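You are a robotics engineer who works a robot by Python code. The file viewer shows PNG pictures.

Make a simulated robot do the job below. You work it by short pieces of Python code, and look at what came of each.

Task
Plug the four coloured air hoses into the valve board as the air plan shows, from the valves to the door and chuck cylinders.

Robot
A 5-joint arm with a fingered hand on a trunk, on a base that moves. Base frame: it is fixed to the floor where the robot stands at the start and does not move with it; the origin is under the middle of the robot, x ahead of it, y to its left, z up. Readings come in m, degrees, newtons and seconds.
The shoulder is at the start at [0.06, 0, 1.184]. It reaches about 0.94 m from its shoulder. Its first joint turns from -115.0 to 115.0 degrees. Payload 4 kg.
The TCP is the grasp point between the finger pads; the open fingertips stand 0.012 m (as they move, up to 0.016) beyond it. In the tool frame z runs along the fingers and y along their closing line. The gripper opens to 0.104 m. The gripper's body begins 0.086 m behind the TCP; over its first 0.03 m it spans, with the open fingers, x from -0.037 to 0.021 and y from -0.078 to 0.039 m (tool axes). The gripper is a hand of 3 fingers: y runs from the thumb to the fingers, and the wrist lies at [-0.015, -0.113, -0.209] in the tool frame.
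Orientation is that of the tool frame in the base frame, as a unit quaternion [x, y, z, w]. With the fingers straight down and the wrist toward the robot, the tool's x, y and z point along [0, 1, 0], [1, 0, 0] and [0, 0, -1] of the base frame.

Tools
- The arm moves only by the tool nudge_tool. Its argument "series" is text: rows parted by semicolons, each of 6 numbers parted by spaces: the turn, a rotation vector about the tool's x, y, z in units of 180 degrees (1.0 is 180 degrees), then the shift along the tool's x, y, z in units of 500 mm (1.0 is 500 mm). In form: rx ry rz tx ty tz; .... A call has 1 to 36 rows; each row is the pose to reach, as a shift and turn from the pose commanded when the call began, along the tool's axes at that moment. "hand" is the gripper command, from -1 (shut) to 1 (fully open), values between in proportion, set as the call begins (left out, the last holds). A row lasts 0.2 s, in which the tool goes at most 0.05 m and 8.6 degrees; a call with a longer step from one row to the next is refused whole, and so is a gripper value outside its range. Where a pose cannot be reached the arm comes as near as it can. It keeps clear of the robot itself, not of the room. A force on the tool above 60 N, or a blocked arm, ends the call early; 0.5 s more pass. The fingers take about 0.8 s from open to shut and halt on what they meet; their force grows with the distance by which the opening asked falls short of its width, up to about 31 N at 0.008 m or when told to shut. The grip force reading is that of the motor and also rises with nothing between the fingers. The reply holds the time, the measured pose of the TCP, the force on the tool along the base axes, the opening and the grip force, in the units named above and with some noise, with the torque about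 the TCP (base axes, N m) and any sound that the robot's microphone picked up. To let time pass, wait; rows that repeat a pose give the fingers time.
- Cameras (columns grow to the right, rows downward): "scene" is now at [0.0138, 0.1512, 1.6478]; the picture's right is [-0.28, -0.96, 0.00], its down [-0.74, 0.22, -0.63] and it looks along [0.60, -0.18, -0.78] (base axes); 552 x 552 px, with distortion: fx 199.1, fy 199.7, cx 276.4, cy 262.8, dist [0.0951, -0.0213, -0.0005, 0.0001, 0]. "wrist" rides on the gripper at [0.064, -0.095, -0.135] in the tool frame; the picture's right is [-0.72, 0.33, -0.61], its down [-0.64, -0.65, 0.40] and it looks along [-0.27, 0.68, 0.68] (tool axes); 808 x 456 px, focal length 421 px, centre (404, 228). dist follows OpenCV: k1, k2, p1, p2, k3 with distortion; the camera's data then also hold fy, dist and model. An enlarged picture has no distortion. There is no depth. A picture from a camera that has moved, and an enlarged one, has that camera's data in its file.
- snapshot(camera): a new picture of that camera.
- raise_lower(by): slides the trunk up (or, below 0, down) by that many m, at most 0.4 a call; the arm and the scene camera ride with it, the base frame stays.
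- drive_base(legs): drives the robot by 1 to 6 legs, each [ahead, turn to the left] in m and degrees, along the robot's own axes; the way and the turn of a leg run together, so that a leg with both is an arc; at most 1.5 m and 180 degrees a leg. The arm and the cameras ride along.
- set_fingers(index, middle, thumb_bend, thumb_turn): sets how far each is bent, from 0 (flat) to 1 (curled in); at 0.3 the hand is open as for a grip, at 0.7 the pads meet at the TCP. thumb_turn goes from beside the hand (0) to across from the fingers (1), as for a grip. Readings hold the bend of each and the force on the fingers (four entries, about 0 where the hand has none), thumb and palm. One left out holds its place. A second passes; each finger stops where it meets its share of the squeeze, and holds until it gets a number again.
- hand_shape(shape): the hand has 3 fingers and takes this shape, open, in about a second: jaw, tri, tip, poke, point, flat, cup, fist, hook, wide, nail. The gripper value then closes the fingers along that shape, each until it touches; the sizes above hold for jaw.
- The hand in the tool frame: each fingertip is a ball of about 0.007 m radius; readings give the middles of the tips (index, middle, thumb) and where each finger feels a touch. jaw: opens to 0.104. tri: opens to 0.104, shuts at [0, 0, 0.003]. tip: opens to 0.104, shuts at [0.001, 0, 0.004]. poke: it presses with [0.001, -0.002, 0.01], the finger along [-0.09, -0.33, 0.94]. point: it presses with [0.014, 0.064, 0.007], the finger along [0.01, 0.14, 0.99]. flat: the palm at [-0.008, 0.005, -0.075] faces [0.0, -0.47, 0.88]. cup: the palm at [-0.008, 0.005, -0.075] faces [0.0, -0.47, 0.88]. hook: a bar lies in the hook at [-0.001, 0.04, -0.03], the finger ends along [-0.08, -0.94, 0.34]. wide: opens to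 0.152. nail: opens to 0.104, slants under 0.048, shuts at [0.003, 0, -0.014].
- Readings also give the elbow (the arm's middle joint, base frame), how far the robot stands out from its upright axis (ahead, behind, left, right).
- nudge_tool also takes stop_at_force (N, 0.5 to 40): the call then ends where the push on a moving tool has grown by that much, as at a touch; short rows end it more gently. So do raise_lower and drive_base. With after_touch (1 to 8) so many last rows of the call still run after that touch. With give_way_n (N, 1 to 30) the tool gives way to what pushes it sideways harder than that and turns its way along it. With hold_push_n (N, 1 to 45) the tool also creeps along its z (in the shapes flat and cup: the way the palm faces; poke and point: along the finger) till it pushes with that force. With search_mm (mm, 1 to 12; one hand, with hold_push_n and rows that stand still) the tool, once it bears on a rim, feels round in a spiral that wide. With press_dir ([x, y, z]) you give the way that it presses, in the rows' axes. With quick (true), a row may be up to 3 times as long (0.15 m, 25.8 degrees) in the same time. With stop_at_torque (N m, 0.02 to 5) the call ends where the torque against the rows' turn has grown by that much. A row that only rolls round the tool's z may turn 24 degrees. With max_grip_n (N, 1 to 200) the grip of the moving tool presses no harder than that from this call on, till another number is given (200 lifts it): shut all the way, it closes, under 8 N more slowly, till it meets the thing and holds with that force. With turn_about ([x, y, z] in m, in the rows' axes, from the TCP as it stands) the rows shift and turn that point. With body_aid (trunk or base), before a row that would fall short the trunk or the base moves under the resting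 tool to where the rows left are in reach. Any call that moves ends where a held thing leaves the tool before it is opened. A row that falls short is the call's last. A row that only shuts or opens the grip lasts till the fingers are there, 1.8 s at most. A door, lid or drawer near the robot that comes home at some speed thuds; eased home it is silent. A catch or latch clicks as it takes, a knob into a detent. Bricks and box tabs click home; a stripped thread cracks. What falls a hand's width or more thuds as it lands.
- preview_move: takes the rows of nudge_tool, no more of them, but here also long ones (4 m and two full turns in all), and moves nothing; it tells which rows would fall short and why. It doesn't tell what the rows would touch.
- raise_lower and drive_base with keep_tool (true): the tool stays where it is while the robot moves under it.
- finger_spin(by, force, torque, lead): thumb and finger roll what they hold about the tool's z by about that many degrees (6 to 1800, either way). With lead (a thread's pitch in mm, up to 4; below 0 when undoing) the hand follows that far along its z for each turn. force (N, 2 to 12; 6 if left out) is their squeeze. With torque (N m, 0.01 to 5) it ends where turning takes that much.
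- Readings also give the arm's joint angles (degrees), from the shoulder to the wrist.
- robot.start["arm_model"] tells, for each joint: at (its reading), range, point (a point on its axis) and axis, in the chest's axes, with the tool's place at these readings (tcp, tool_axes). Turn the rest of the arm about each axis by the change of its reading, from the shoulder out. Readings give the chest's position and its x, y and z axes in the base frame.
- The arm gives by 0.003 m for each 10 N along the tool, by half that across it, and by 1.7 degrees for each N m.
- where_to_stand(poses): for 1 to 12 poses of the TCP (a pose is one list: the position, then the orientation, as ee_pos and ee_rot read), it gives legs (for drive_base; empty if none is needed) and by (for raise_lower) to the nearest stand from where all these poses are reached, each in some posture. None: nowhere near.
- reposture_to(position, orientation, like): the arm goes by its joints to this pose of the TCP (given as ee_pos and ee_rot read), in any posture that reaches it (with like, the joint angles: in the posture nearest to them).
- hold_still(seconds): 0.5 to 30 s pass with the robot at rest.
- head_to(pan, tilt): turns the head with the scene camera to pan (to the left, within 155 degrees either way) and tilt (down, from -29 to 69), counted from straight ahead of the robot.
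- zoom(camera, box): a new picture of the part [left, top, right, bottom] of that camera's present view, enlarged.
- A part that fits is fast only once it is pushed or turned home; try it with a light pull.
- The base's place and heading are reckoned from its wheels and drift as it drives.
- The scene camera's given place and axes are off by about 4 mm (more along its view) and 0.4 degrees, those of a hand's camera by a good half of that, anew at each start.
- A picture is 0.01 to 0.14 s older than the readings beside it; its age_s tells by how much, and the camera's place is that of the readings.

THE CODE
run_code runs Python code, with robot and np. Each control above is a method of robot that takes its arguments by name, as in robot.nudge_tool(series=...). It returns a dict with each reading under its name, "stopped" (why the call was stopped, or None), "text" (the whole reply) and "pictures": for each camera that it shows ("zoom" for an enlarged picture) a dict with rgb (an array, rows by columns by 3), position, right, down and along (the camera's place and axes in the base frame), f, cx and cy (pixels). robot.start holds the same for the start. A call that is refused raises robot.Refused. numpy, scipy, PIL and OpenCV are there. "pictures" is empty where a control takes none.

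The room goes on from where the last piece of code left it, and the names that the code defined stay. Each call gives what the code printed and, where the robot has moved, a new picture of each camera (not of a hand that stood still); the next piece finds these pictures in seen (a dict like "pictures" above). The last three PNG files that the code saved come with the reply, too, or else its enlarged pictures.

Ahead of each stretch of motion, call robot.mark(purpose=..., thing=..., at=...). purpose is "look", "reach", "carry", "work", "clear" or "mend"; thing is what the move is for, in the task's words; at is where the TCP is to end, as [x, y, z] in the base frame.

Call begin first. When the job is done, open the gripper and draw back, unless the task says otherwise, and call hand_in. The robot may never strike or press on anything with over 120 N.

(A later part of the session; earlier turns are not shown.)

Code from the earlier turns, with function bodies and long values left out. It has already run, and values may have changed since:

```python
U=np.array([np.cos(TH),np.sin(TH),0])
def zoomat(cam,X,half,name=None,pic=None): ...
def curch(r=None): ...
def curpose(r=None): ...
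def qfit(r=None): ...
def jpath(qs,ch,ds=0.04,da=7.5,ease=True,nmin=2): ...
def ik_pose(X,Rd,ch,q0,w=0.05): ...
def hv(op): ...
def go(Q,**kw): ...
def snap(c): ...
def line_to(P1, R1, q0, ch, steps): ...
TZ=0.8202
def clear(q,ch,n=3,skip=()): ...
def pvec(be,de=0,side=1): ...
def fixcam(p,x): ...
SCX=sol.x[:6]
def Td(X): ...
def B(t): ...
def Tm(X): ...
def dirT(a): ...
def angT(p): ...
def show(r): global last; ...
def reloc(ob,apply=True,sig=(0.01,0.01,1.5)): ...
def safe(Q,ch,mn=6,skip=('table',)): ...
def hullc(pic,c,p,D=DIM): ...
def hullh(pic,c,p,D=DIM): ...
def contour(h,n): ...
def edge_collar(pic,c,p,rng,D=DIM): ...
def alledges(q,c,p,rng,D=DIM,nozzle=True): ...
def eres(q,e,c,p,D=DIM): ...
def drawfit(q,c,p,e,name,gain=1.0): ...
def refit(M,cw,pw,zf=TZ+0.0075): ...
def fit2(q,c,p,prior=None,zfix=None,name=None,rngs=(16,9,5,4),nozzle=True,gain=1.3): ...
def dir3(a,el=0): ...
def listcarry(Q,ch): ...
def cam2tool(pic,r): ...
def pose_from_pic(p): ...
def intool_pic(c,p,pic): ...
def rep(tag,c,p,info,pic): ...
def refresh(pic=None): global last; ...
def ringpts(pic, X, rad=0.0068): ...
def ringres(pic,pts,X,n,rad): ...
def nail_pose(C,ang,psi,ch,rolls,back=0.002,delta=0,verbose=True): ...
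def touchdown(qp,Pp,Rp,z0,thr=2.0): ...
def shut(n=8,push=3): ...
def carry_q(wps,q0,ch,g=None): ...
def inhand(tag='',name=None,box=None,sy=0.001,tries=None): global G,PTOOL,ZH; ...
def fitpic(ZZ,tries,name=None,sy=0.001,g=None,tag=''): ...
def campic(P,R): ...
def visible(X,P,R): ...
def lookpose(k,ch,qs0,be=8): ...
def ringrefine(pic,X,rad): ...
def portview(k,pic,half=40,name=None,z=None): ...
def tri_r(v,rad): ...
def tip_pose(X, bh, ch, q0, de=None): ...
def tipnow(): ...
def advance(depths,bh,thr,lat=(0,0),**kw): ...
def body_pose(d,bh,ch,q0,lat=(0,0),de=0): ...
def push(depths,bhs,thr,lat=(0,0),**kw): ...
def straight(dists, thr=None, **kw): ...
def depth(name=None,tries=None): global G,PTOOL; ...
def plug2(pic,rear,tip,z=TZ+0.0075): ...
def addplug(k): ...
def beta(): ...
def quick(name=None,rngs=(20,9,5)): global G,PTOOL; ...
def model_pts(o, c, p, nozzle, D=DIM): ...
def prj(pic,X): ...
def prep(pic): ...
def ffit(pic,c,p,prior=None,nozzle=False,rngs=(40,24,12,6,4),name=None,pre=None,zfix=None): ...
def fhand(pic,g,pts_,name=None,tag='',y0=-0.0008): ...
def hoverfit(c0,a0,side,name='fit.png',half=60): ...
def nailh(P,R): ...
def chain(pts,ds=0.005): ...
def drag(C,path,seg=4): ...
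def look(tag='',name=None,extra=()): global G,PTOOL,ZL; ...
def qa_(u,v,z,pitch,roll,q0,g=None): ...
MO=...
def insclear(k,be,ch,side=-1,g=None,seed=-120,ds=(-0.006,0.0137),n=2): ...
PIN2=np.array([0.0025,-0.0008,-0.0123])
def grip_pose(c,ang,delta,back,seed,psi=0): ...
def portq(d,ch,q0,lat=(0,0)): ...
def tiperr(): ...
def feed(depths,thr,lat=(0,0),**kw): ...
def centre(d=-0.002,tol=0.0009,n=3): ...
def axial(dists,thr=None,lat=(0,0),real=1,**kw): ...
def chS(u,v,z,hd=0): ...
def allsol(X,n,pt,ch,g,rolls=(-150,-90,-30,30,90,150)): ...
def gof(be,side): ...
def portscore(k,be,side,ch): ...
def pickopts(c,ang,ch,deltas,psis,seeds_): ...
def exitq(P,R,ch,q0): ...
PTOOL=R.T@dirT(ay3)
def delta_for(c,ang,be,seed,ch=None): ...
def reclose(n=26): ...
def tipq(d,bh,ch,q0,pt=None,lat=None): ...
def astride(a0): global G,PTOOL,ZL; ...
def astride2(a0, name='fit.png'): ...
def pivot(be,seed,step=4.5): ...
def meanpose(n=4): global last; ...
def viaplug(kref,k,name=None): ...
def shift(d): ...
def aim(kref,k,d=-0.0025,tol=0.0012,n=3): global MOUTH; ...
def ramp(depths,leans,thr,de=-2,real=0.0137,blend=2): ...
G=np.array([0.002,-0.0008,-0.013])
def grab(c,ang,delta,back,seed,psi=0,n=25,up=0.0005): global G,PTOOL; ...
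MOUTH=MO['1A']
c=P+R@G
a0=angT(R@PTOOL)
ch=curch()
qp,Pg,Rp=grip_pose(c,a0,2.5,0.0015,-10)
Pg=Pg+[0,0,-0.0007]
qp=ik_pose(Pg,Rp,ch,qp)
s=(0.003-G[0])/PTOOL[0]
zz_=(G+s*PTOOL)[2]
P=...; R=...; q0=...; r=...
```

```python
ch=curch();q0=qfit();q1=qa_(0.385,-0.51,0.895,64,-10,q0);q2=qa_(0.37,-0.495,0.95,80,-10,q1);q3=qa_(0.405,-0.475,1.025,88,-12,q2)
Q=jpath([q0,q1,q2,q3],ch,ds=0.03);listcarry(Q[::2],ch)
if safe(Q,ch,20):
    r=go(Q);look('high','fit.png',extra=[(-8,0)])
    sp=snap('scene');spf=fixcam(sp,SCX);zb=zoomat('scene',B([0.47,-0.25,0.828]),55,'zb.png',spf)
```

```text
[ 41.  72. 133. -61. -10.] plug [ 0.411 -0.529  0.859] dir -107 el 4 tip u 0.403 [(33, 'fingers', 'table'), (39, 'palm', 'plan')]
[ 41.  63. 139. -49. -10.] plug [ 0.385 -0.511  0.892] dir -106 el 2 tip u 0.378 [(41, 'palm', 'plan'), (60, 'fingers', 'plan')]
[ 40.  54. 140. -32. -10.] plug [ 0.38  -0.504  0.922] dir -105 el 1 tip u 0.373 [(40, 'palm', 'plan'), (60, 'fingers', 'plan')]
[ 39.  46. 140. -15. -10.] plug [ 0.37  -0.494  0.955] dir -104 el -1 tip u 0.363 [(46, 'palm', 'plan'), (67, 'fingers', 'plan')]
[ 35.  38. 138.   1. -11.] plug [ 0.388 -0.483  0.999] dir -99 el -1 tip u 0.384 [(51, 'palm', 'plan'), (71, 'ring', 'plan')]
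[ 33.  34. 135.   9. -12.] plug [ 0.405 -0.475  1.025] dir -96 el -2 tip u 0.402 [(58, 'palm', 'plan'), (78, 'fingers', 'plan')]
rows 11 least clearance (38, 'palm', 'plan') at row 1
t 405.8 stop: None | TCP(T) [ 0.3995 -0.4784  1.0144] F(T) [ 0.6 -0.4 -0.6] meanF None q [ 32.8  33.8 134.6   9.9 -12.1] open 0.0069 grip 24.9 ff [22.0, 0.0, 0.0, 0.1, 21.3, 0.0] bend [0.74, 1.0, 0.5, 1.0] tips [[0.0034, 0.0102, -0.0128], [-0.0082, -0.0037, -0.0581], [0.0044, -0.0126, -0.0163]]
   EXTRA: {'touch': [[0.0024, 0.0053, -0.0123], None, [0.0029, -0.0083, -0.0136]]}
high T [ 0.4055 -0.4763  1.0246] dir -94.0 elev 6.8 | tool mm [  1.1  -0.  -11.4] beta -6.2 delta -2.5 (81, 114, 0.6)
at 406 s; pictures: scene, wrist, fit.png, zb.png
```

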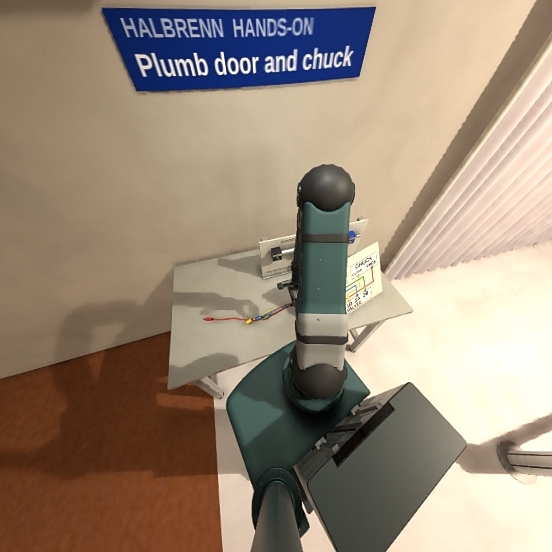

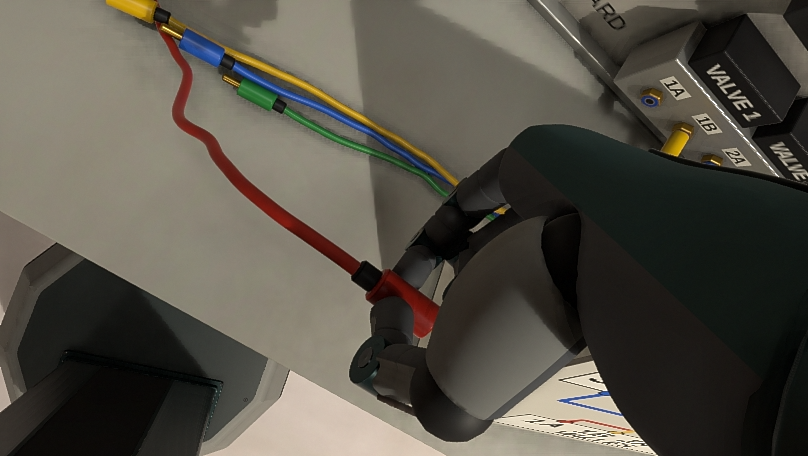

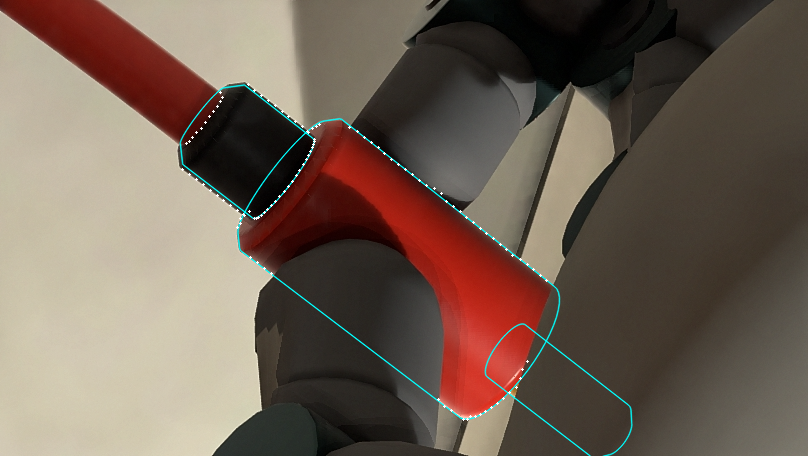

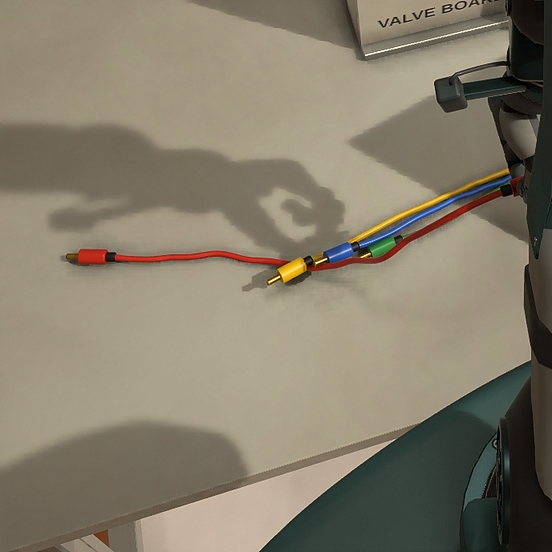

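```python
MOUTH=MO['1A'];ch=curch();q0=qfit();pt=pvec(8,0,-1);PT_=PTOOL.copy();PTOOL=pvec(1,0,-1);G=np.array([0.0012,-0.0005,-0.012])
q1=qa_(0.47,-0.43,1.06,70,-30,q0)
qs=carry_q([(0.565,-0.44,1.0,-62,14,pt),(0.60,-0.515,0.925,-42,6,pt),(0.62,-0.59,0.892,-14,2,pvec(11,0,-1))],q1,ch)
for bh in (9,10,11,12): print(bh,[clear(tipq(d,bh,ch,qs[-1]),ch,1)[0] for d in (-0.005,0,0.003)])
qe=tipq(-0.006,11,ch,qs[-1])
Q=jpath([q0]+qs+[qe],ch,ds=0.03,da=7);listcarry(Q[::2],ch)
if safe(Q,ch,8):
    r=go(np.vstack([Q,Q[-1:]]));info=look('at port','fit.png',extra=[(-8,0),(8,0)]);e=tiperr()
    sp=snap('scene');spf=fixcam(sp,SCX);zb=zoomat('scene',B([0.50,-0.30,0.828]),45,'zb.png',spf)
```

```text
9 [(6, 'ring', 'OPENport'), (1, 'ring', 'OPENport'), (-2, 'ring', 'OPENport')]
10 [(8, 'ring', 'OPENport'), (3, 'ring', 'OPENport'), (0, 'ring', 'OPENport')]
11 [(10, 'ring', 'OPENport'), (5, 'ring', 'OPENport'), (2, 'ring', 'OPENport')]
12 [(12, 'ring', 'OPENport'), (7, 'ring', 'OPENport'), (5, 'ring', 'OPENport')]
[ 32.  32. 136.   9. -13.] plug [ 0.408 -0.471  1.031] dir -94 el -0 tip u 0.407 [(65, 'palm', 'plan'), (82, 'fingers', 'plan')]
[ 27.  28. 138.   6. -19.] plug [ 0.424 -0.451  1.047] dir -83 el 2 tip u 0.428 [(96, 'palm', 'plan'), (103, 'fingers', 'plan')]
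[ 22.  27. 139.  -1. -26.] plug [ 0.451 -0.433  1.057] dir -72 el 6 tip u 0.460 [(122, 'fingers', 'plan'), (130, 'palm', 'plan')]
[ 21.  29. 138. -12. -33.] plug [ 0.496 -0.432  1.054] dir -65 el 13 tip u 0.507 [(120, 'fingers', 'plan'), (139, 'ring', 'plan')]
[ 20.  38. 133. -24. -37.] plug [ 0.544 -0.437  1.024] dir -63 el 18 tip u 0.555 [(102, 'palm', 'SHUTblk'), (106, 'fingers', 'SHUTport')]
[ 21.  48. 123. -24. -44.] plug [ 0.577 -0.449  0.979] dir -57 el 21 tip u 0.591 [(67, 'palm', 'SHUTport'), (68, 'palm', 'SHUTblk')]
[ 24.  55. 110.  -6. -54.] plug [ 0.592 -0.482  0.944] dir -47 el 17 tip u 0.609 [(40, 'palm', 'SHUTport'), (41, 'palm', 'SHUTblk')]
[ 28.  61.  98.   7. -68.] plug [ 0.603 -0.523  0.921] dir -36 el 12 tip u 0.625 [(28, 'palm', 'SHUTport'), (32, 'palm', 'SHUTblk')]
[ 30.  64.  93.  11. -84.] plug [ 0.611 -0.557  0.905] dir -22 el 11 tip u 0.636 [(33, 'palm', 'SHUTport'), (41, 'palm', 'SHUTblk')]
[  33.   68.   88.   13. -100.] plug [ 0.62  -0.589  0.892] dir -8 el 10 tip u 0.647 [(38, 'ring', 'barrel'), (40, 'block', 'barrel')]
[  36.   71.   81.   18. -115.] plug [ 0.635 -0.625  0.884] dir 4 el 8 tip u 0.662 [(17, 'ring', 'OPENport'), (22, 'ring', 'OPENblk')]
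rows 22 least clearance (11, 'ring', 'OPENport') at row 21
t 412.3 stop: None | TCP(T) [ 0.6421 -0.6415  0.8717] F(T) [-0.3  0.1 -1.3] meanF None q [  36.5   72.6   78.4   19.6 -118.6] open 0.0066 grip 25.0 ff [24.6, 0.0, 0.1, 0.0, 22.2, 0.0] bend [0.75, 1.0, 0.5, 1.0] tips [[0.0037, 0.0101, -0.0134], [-0.0082, -0.0037, -0.0581], [0.0027, -0.0125, -0.0155]]
   EXTRA: {'touch': [[0.0022, 0.0053, -0.0111], None, [0.003, -0.008, -0.0144]]}
at port T [ 0.639  -0.6339  0.8809] dir 12.1 elev 13.4 | tool mm [  0.9  -0.5 -11.5] beta -6.8 delta -0.3 (88, 124, 0.78)
tip - mouth (mm) [-6.4  2.3  1.3]
at 412 s; pictures: scene, wrist, fit.png, zb.png
```

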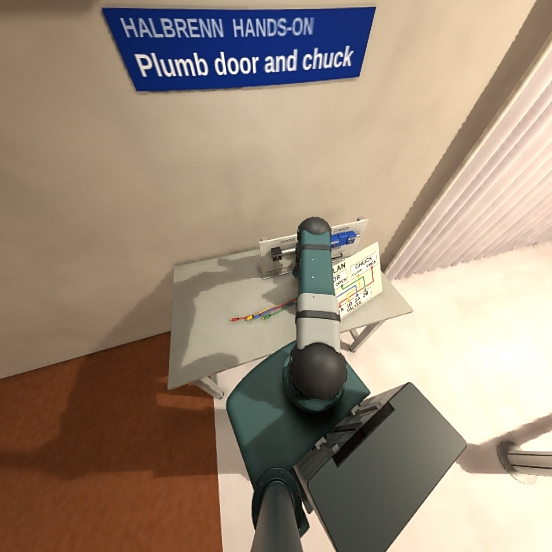

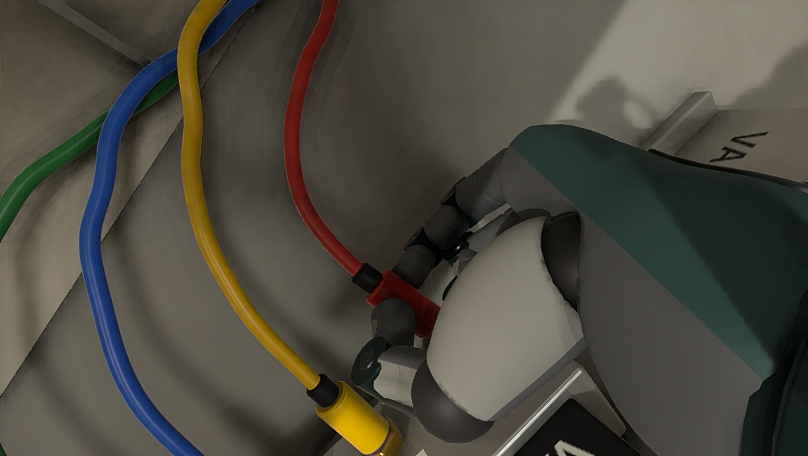

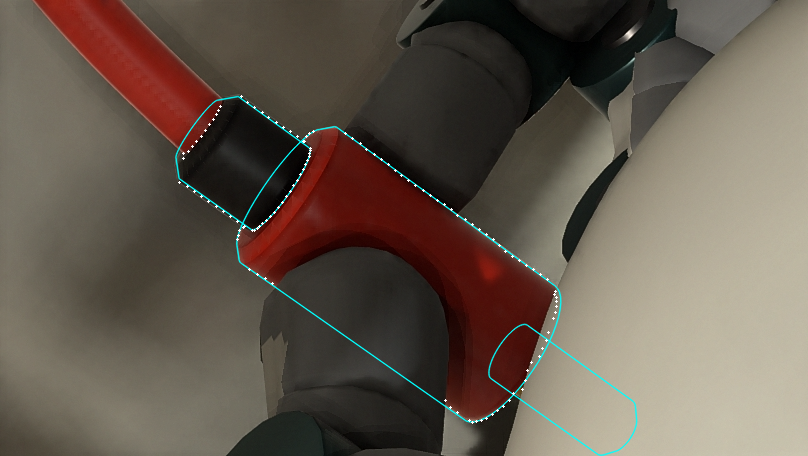

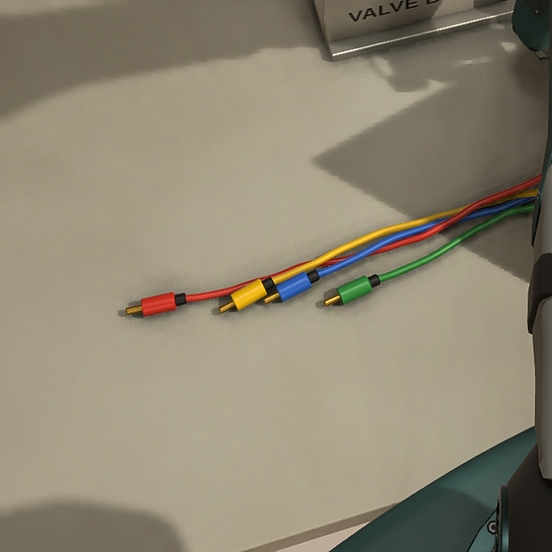

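```python
LAT=(0,0)
if aim('1B','1A',d=-0.003,n=2):
    P,R=curpose();robot.mark(purpose='work',thing='red hose into valve port 1A',at=(P+0.016*U).tolist())
    e=Td(tipnow()-MOUTH);r=axial(np.arange(0.0012,0.003-e[0]+1e-4,0.0012),3,lat=(-e[1]*0.7,-e[2]*0.7),real=0.001-e[0])
    if r: look('seated','fit.png');meanpose();e=tiperr();print(clear(qfit(),curch(),2))
```

```text
aim T [ 0.639  -0.6339  0.8809] dir 12.1 elev 13.5 | tool mm [  0.9  -0.5 -11.5] beta -6.8 delta -0.3 (88, 123, 0.77)
mouth via 1B - stored (mm) [ 0.3  0.6 -0.8] (97, 113, 0.44)
tip - mouth (mm) [-6.6  1.9  1.8]
t 413.0 stop: None | TCP(T) [ 0.6453 -0.6429  0.87  ] F(T) [-0.1 -0.4 -0.1] meanF None q [  36.5   73.3   77.    20.3 -118.6] open 0.0066 grip 24.9 ff [24.5, 0.0, 0.0, 0.0, 22.2, 0.0] bend [0.75, 1.0, 0.5, 1.0] tips [[0.0037, 0.0101, -0.0134], [-0.0082, -0.0037, -0.0581], [0.0027, -0.0125, -0.0155]]
   EXTRA: {'touch': [[0.0014, 0.0058, -0.0106], None, [0.0028, -0.0084, -0.0147]]}
aim T [ 0.6419 -0.6372  0.8794] dir 12.0 elev 13.1 | tool mm [  0.9  -0.5 -11.4] beta -6.6 delta -0.2 (87, 124, 0.84)
mouth via 1B - stored (mm) [-0.3 -1.  -0.8] (94, 113, 0.37)
tip - mouth (mm) [-3.4 -0.6  0.2]
rows 3 least clearance (4, 'ring', 'OPENport') at row 2
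t 414.5 stop: None | TCP(T) [ 0.6513 -0.6433  0.8701] F(T) [-2.5 -1.1 -1. ] meanF None q [  36.2   74.1   75.2   21.5 -118.3] open 0.0066 grip 25.1 ff [24.6, 0.0, 0.0, 0.0, 22.7, 0.1] bend [0.75, 1.0, 0.5, 1.0] tips [[0.0037, 0.0101, -0.0134], [-0.0082, -0.0037, -0.0581], [0.0027, -0.0125, -0.0155]]
   EXTRA: {'touch': [[0.0022, 0.0049, -0.0111], None, [0.0025, -0.0082, -0.0142]]}
seated T [ 0.6481 -0.636   0.8798] dir 10.8 elev 13.5 | tool mm [  1.1  -0.7 -11.5] beta -6.1 delta -1.2 (88, 124, 0.8)
tip - mouth (mm) [2.9 0.1 0.7]
[(1, 'ring', 'OPENport'), (8, 'ring', 'OPENblk')]
at 414 s; pictures: scene, wrist, fit.png
```

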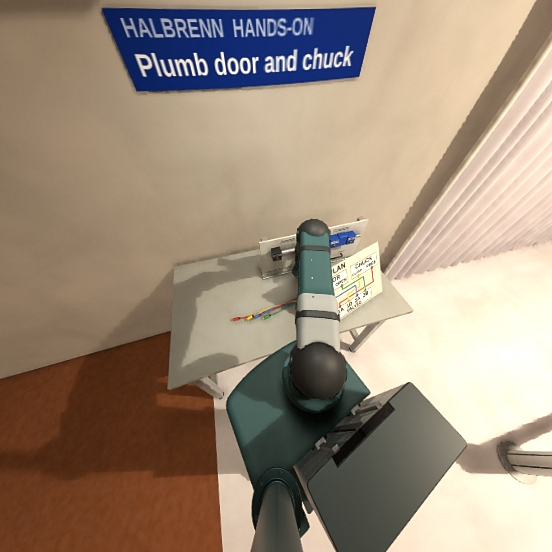

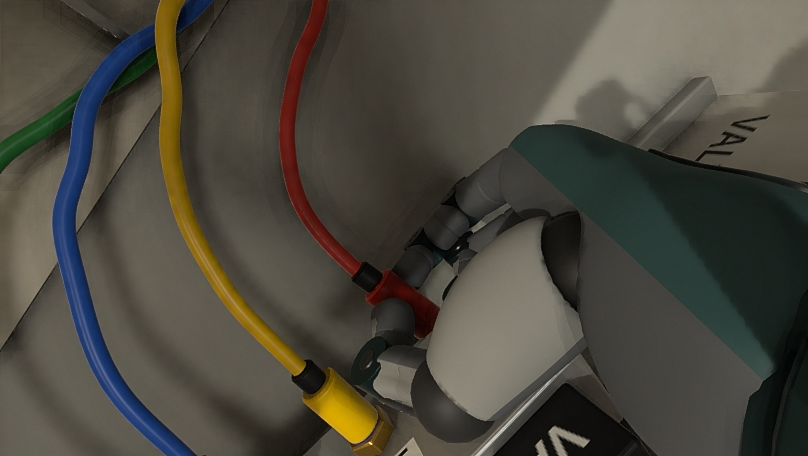

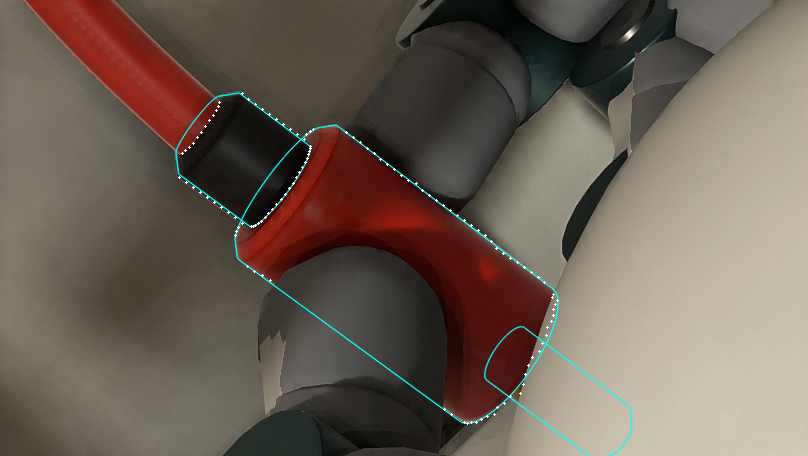

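```python
def ramp(depths,leans,thr,de=-2,real=0.0137,blend=2,mn=3,lat=(0,0)):
    ch=curch();q=qfit();P,R=curpose();o=Td(P+R@G-MOUTH);Q=[];d0=np.degrees(np.arcsin((R.T@U)[1]))
    for i,(d,b) in enumerate(zip(depths,leans)):
        f=max(0,1-(i+1)/blend);q=body_pose(d,b,ch,q,lat=(o[1]*f+lat[0]*(1-f),o[2]*f+lat[1]*(1-f)),de=de+(d0-de)*f);Q.append(q)
    chk=[q for q,d in zip(Q,depths) if d<=real]
    if chk and not safe(chk,ch,mn): return None
    return go(np.array(Q),stop_at_force=thr)
r=ramp([0.0037,0.0038,0.004,0.0043,0.0048,0.0058,0.007],[12,13,14,15,16,17,18],7,de=-1,blend=5,mn=2);look('swung','fit.png',extra=[(5,0),(12,0),(17,0)]);meanpose();e=tiperr()
```

```text
rows 7 least clearance (4, 'ring', 'OPENport') at row 0
t 416.3 stop: None | TCP(T) [ 0.6559 -0.637   0.8759] F(T) [-4.6 -1.2 -3.1] meanF None q [  35.7   71.7   81.5   12.5 -122.9] open 0.0063 grip 25.1 ff [22.8, 0.0, 0.1, 0.0, 22.8, 0.0] bend [0.75, 1.0, 0.5, 1.0] tips [[0.004, 0.0082, -0.0129], [-0.0082, -0.0037, -0.0581], [0.003, -0.0138, -0.0148]]
   EXTRA: {'touch': [[0.0017, 0.0044, -0.0098], None, [0.0021, -0.0088, -0.0108]]}
swung T [ 0.6508 -0.6322  0.8822] dir 4.2 elev 4.4 | tool mm [ 2.  -0.8 -9.7] beta 11.6 delta -1.2 (94, 112, 0.66)
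tip - mouth (mm) [ 6.7  0.9 -1.2]
at 416 s; pictures: scene, wrist, fit.png
```

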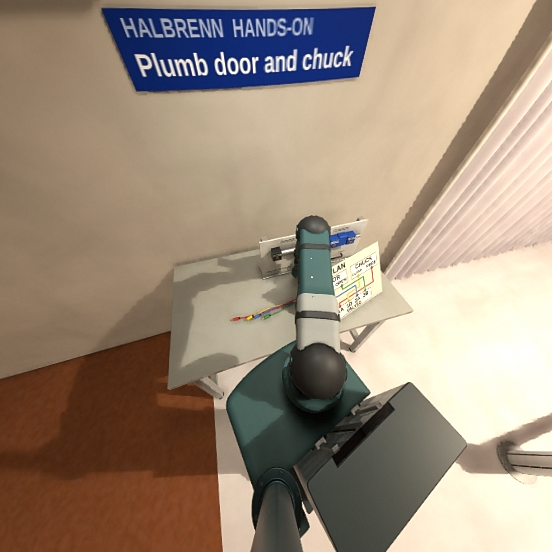

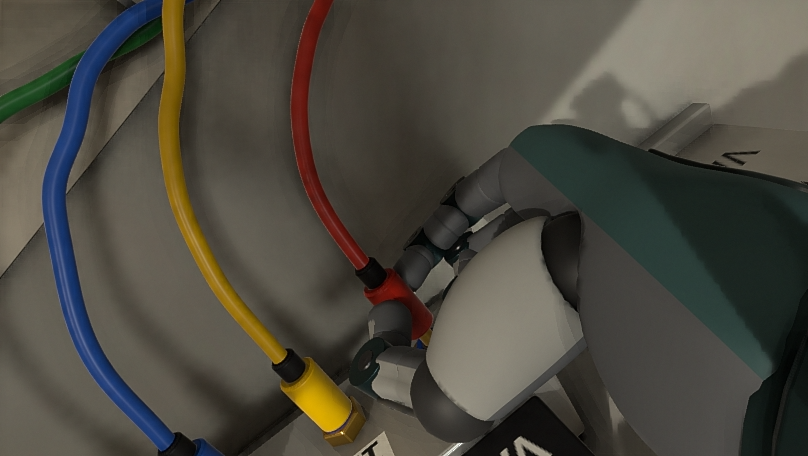

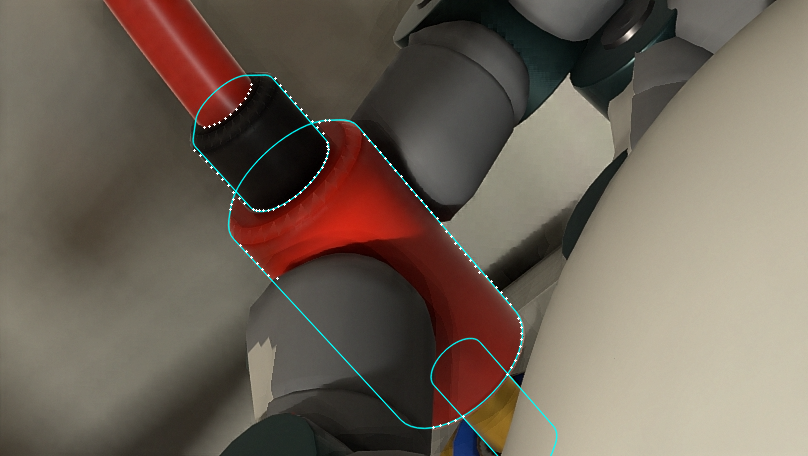

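```python
r=ramp([0.007,0.0078,0.009,0.0102,0.0115,0.013],[18,18.5,19,19.5,20,20.5],8,de=-1,blend=3,mn=2,real=0.0105);look('fed','fit.png',extra=[(18,0)]);meanpose();e=tiperr()
```

```text
rows 4 least clearance (16, 'fingers', 'manifold') at row 3
t 417.8 stop: None | TCP(T) [ 0.6597 -0.6367  0.8784] F(T) [-7.5  2.4 -7.2] meanF None q [  35.4   71.1   83.3    8.7 -124.7] open 0.0073 grip 25.2 ff [27.6, 0.0, 0.0, 0.1, 21.3, 0.0] bend [0.75, 1.0, 0.5, 1.0] tips [[0.0028, 0.0103, -0.0144], [-0.0082, -0.0037, -0.0581], [0.0041, -0.014, -0.014]]
   EXTRA: {'touch': [[0.0001, 0.0048, -0.0092], None, [0.0035, -0.0091, -0.0117]]}
fed T [ 0.6536 -0.6323  0.8862] dir 0.9 elev 0.3 | tool mm [  2.9  -1.3 -10.2] beta 19.9 delta -0.5 (93, 109, 0.47)
tip - mouth (mm) [ 9.7 -0.8  0.9]
at 418 s; pictures: scene, wrist, fit.png
```

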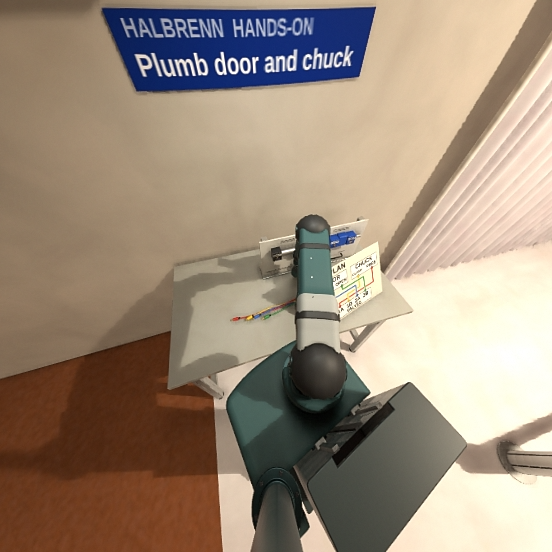

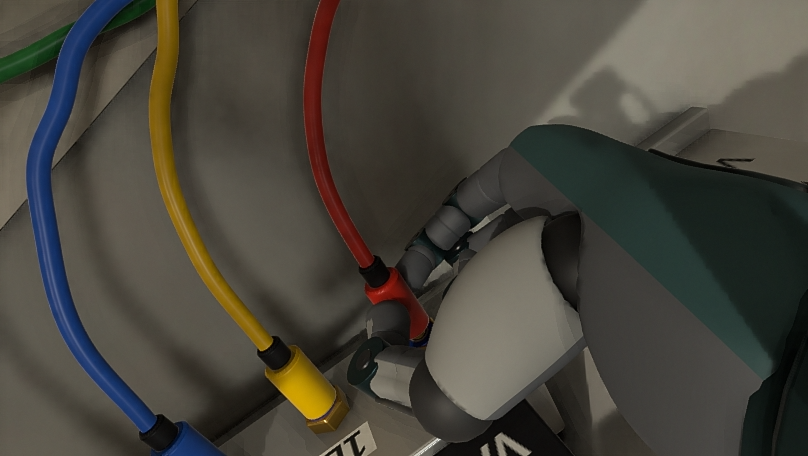

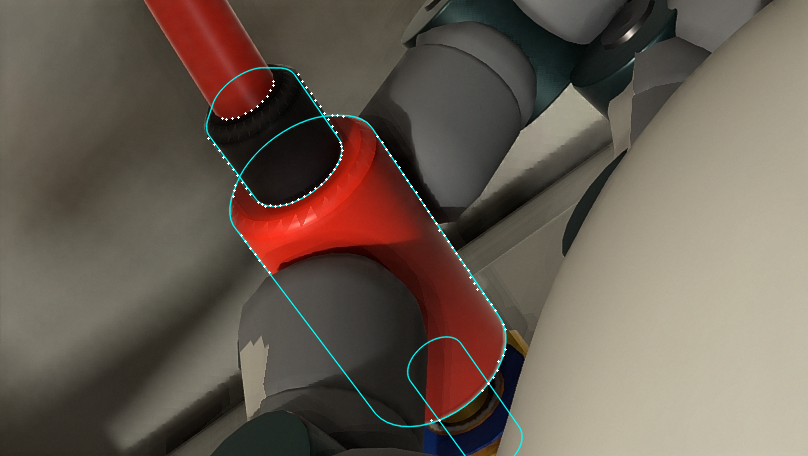

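```python
import inspect
from PIL import Image
p=snap('wrist');Image.fromarray(p['rgb']).save('w.png')
info=look('now','fit.png');print(info,G,beta(),tiperr())
s=snap('scene');Image.fromarray(s['rgb']).resize((1104,1104),Image.LANCZOS).save('s.png')
```

```text
now T [ 0.6536 -0.6323  0.8862] dir 0.8 elev 0.3 | tool mm [  2.9  -1.3 -10.2] beta 19.9 delta -0.6 (93, 110, 0.46)
tip - mouth (mm) [ 9.7 -0.8  0.9]
(93, 110, 0.46) [ 0.0029 -0.0013 -0.0102] 19.93908287744068 [ 0.0097 -0.0008  0.0009]
at 418 s; pictures: w.png, fit.png, s.png
```

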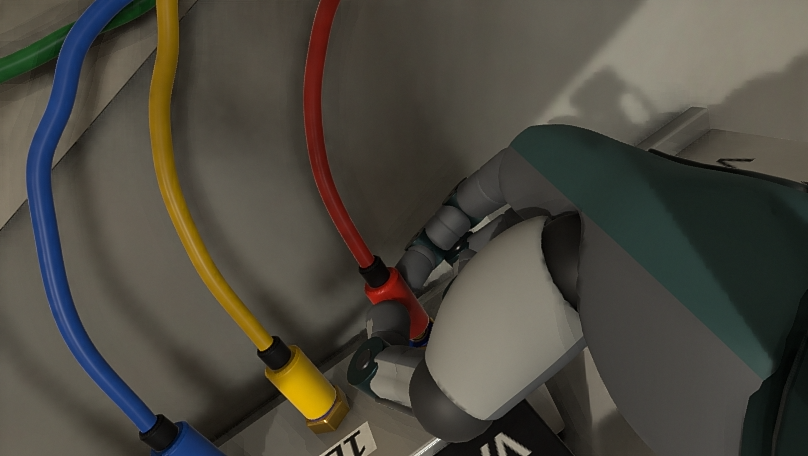

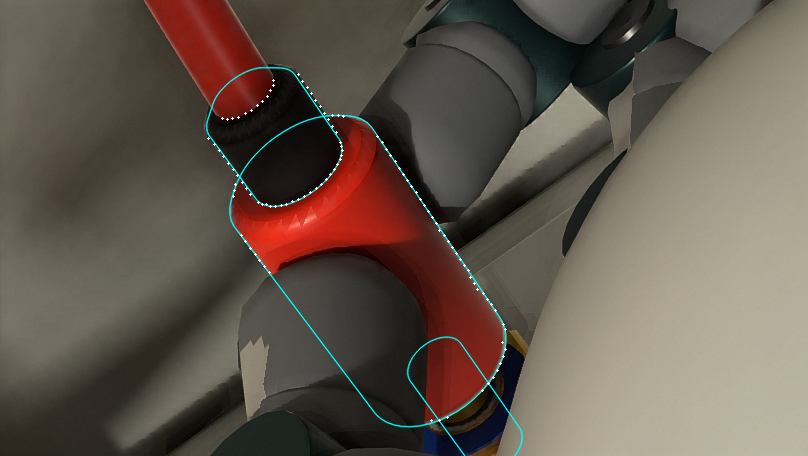

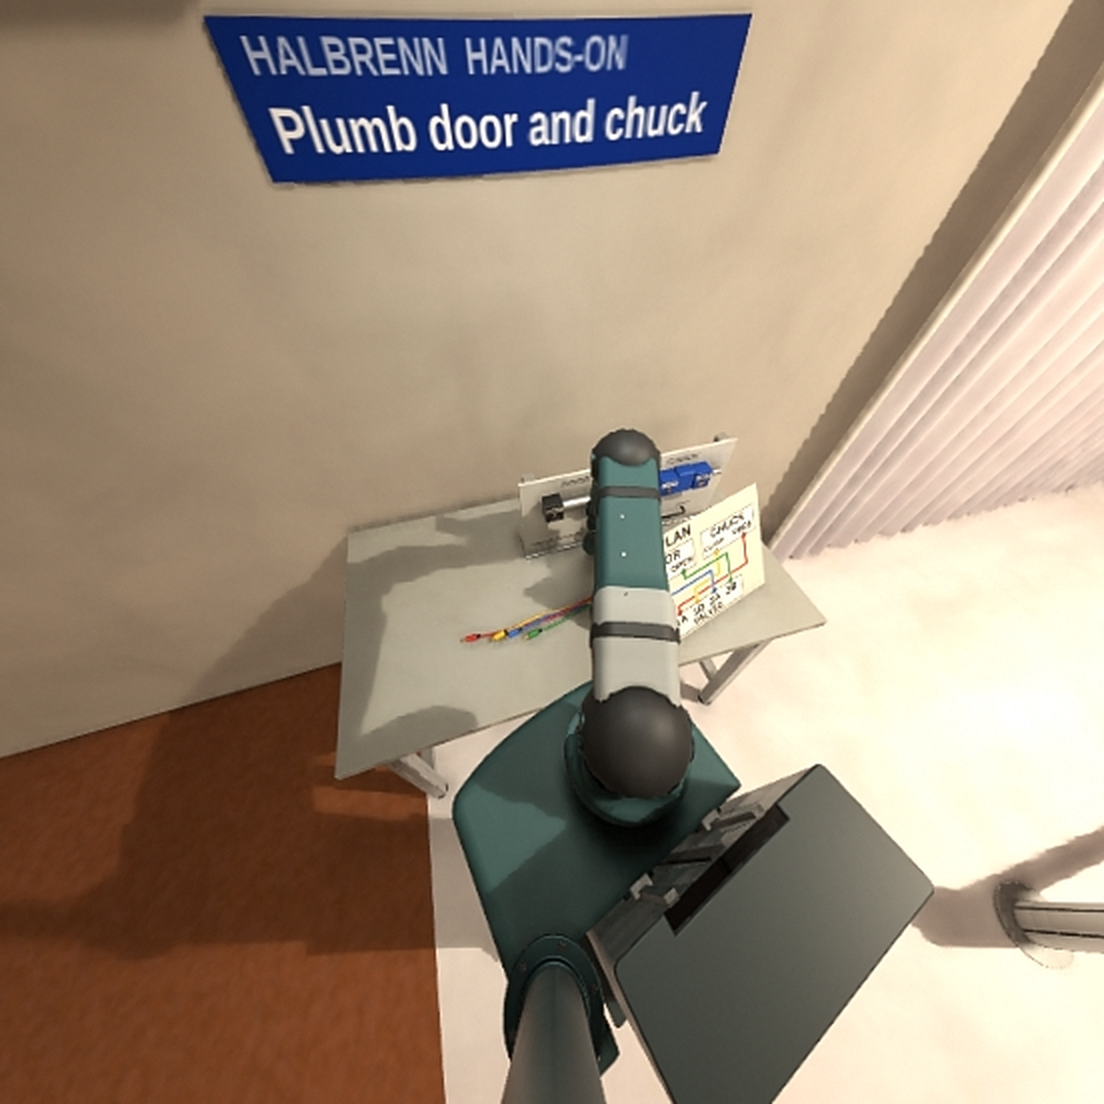

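```python
robot.mark(purpose='work',thing='red hose plug into valve port 1A',at=(curpose()[0]+0.004*U).tolist())
meanpose()
r=axial([0.0,0.0,0.0],lat=(0.0007,-0.0021),real=-1)
look('eased','fit.png');tiperr()
```

```text
t 418.5 stop: None | TCP(T) [ 0.6607 -0.6359  0.8774] F(T) [-5.9  1.1 -3.7] meanF [-5.41  0.19 -3.9 ] q [  35.4   71.3   83.2    8.4 -124.7] open 0.007 grip 24.8 ff [25.3, 0.0, 0.1, 0.0, 21.9, 0.0] bend [0.75, 1.0, 0.5, 1.0] tips [[0.0034, 0.0098, -0.0139], [-0.0082, -0.0037, -0.0581], [0.0041, -0.014, -0.014]]
   EXTRA: {'touch': [[0.0008, 0.0051, -0.0097], None, [0.0032, -0.008, -0.0121]]}
eased T [ 0.6543 -0.6309  0.8846] dir 0.4 elev 2.3 | tool mm [  3.1  -1.4 -10.1] beta 19.0 delta -2.3 (92, 108, 0.53)
tip - mouth (mm) [10.3  0.4  0.2]
at 419 s; pictures: scene, wrist, fit.png
```

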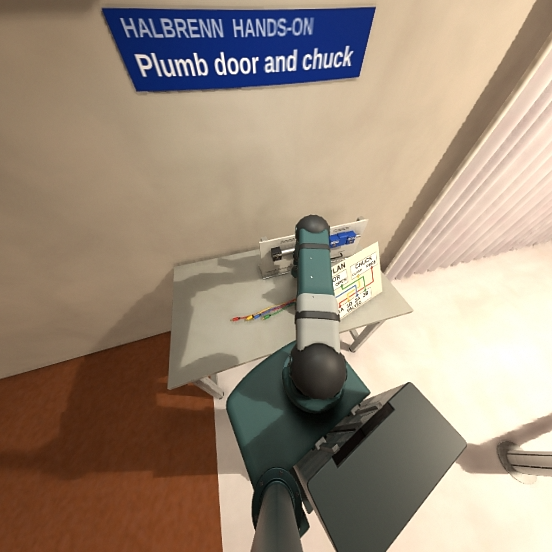

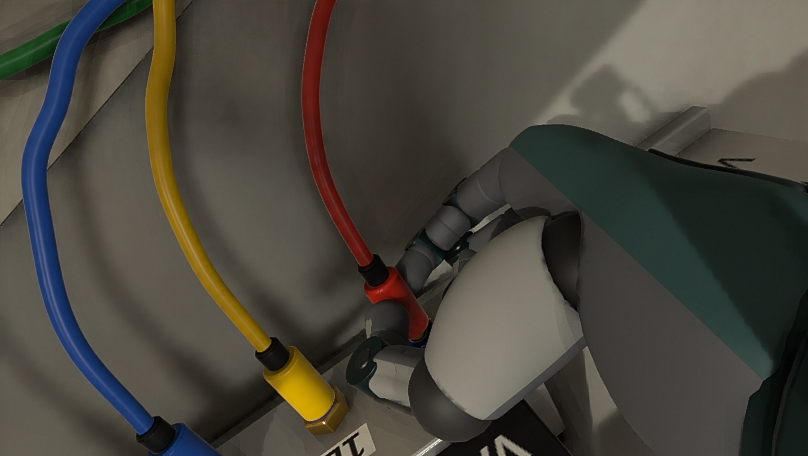

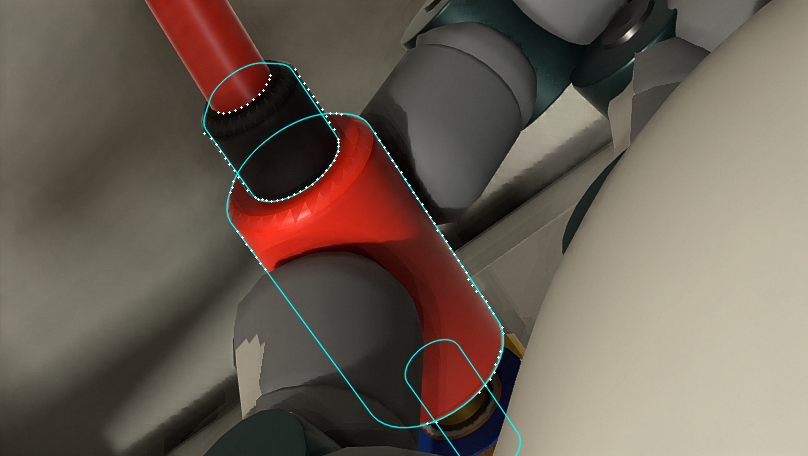

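```python
r=axial(np.arange(0.002,0.0121,0.002),16,real=0.004)
look('pushed','fit.png');tiperr()
```

```text
rows 2 least clearance (12, 'fingers', 'manifold') at row 1
t 420.0 stop: None | TCP(T) [ 0.6659 -0.6353  0.8762] F(T) [-18.6  -0.8  -0.1] meanF None q [  35.    72.1   81.2    9.9 -124.2] open 0.0078 grip 25.0 ff [21.9, 0.0, 0.0, 0.1, 25.9, 0.0] bend [0.75, 1.0, 0.5, 1.0] tips [[0.0045, 0.0098, -0.0144], [-0.0082, -0.0037, -0.0581], [0.0077, -0.0144, -0.0144]]
   EXTRA: {'touch': [[-0.0004, 0.0048, -0.0096], None, [0.0065, -0.009, -0.0121]]}
pushed T [ 0.6591 -0.6304  0.8874] dir -4.5 elev 27.5 | tool mm [  5.1  -2.9 -11.4] beta 3.4 delta -22.9 (50, 94, 0.71)
tip - mouth (mm) [12.  -1.3 14.5]
at 420 s; pictures: scene, wrist, fit.png
```

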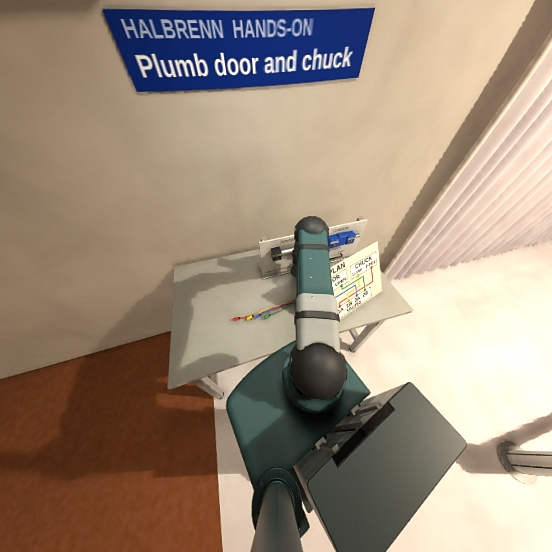

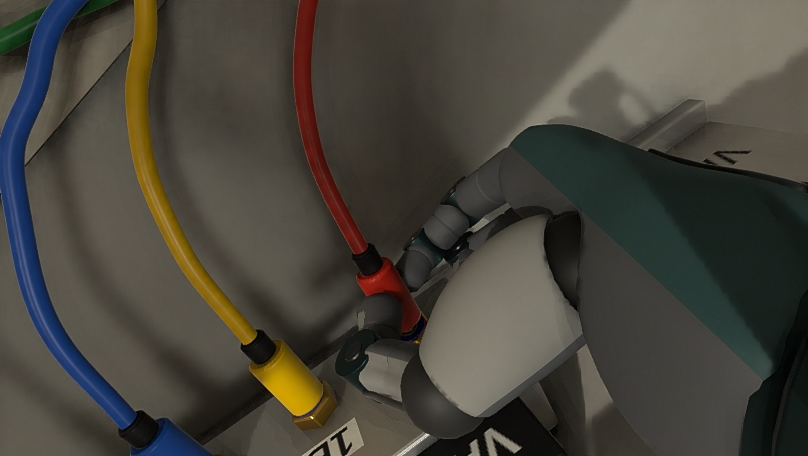

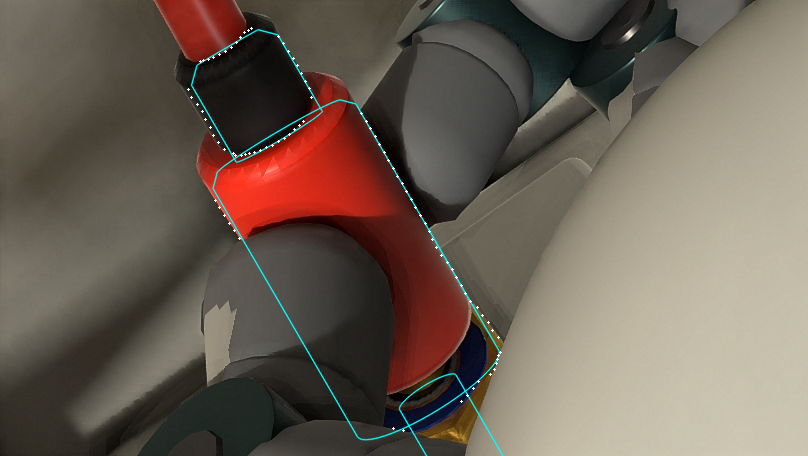

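```python
P,R=meanpose();G=R.T@(MOUTH+(0.0105-0.0275)*U-P);PTOOL=R.T@U;print(G,beta())
look('refit','fit.png');tiperr()
```

```text
[ 0.0101 -0.002  -0.0113] 20.87135106109498
refit T [ 0.6562 -0.6301  0.8857] dir -2.6 elev 3.2 | tool mm [  8.1  -1.5 -11.4] beta 20.4 delta -5.0 (97, 112, 0.58)
tip - mouth (mm) [12.2 -0.4  1.7]
at 420 s; pictures: fit.png
```

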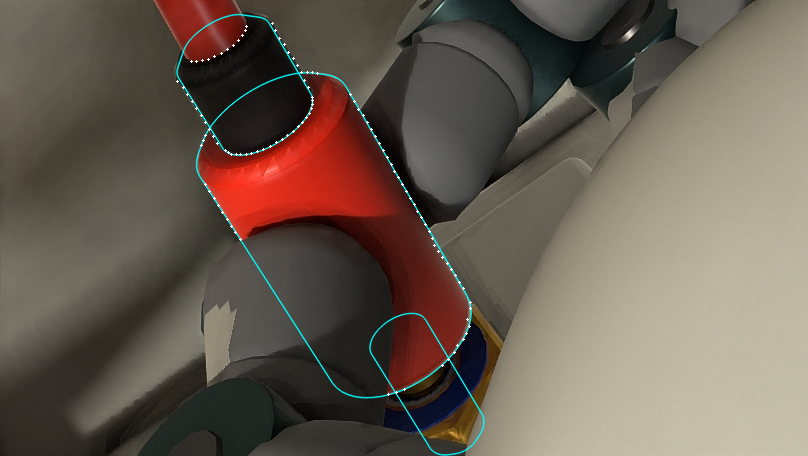

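```python
r=axial(np.arange(0.0015,0.0061,0.0015),7,real=0.002)
print(r['text'][-300:] if 'heard' in r else 'no sound')
look('pushed','fit.png');tiperr()
```

```text
rows 1 least clearance (7, 'fingers', 'manifold') at row 0
t 421.2 stop: None | TCP(T) [ 0.6709 -0.6338  0.8778] F(T) [-22.3  -2.2  -0.6] meanF None q [  34.8   72.5   79.9   10.9 -124.1] open 0.0074 grip 25.1 ff [22.8, 0.1, 0.0, 0.0, 27.8, 0.0] bend [0.75, 1.0, 0.5, 1.0] tips [[0.0045, 0.0098, -0.0144], [-0.0082, -0.0037, -0.0581], [0.0088, -0.0138, -0.0157]]
   EXTRA: {'touch': [[0.0, 0.0042, -0.0085], None, [0.0079, -0.0088, -0.0127]]}
no sound
pushed T [ 0.655  -0.629   0.8847] dir -2.8 elev 3.1 | tool mm [ 12.6  -1.2 -12.9] beta 20.6 delta -5.2 (93, 106, 0.5)
tip - mouth (mm) [11.   0.8  0.6]
at 421 s; pictures: scene, wrist, fit.png
```

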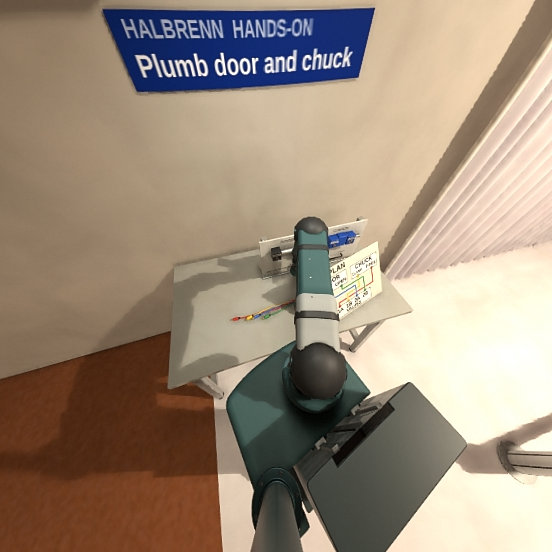

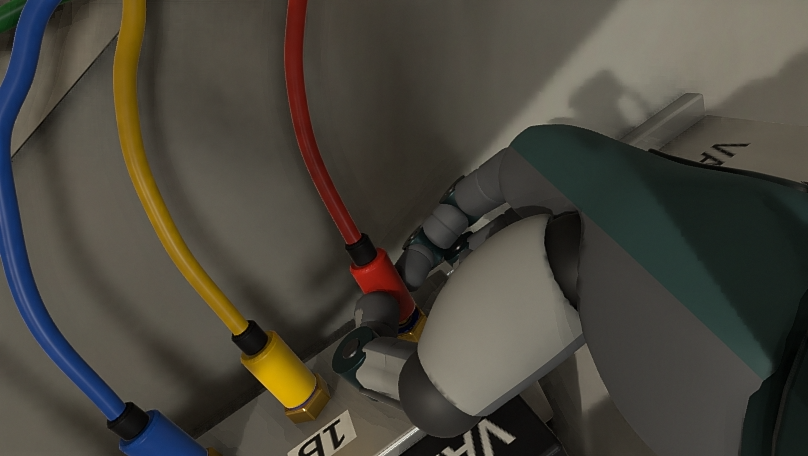

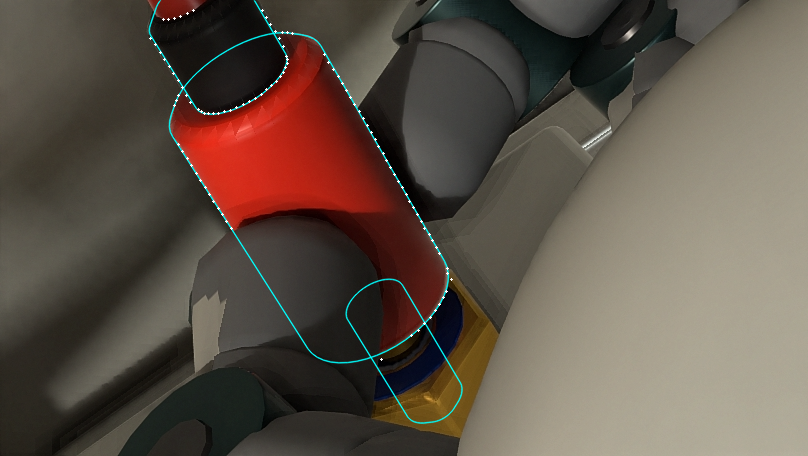

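```python
robot.mark(purpose='mend',thing='red hose plug in valve port 1A: grip again after the fingers slid',at=(curpose()[0]-0.014*U).tolist())
r=axial([-0.003,-0.006,-0.008,-0.008],real=-1)
look('eased','fit.png');tiperr()
```

```text
t 422.1 stop: None | TCP(T) [ 0.6705 -0.6339  0.8783] F(T) [-7.1 -0.9  1.2] meanF None q [  34.9   72.1   80.9    9.9 -124.3] open 0.0068 grip 25.1 ff [20.9, 0.0, 0.1, 0.0, 26.1, 0.0] bend [0.75, 1.0, 0.5, 1.0] tips [[0.0039, 0.0107, -0.0129], [-0.0082, -0.0037, -0.0581], [0.0088, -0.0138, -0.0157]]
   EXTRA: {'touch': [[0.0001, 0.0052, -0.009], None, [0.0087, -0.0084, -0.0118]]}
eased T [ 0.6551 -0.6298  0.8832] dir -2.6 elev 2.3 | tool mm [ 12.3  -1.1 -12.8] beta 21.3 delta -4.5 (100, 108, 0.54)
tip - mouth (mm) [11.1  0.  -1.1]
at 422 s; pictures: scene, wrist, fit.png
```

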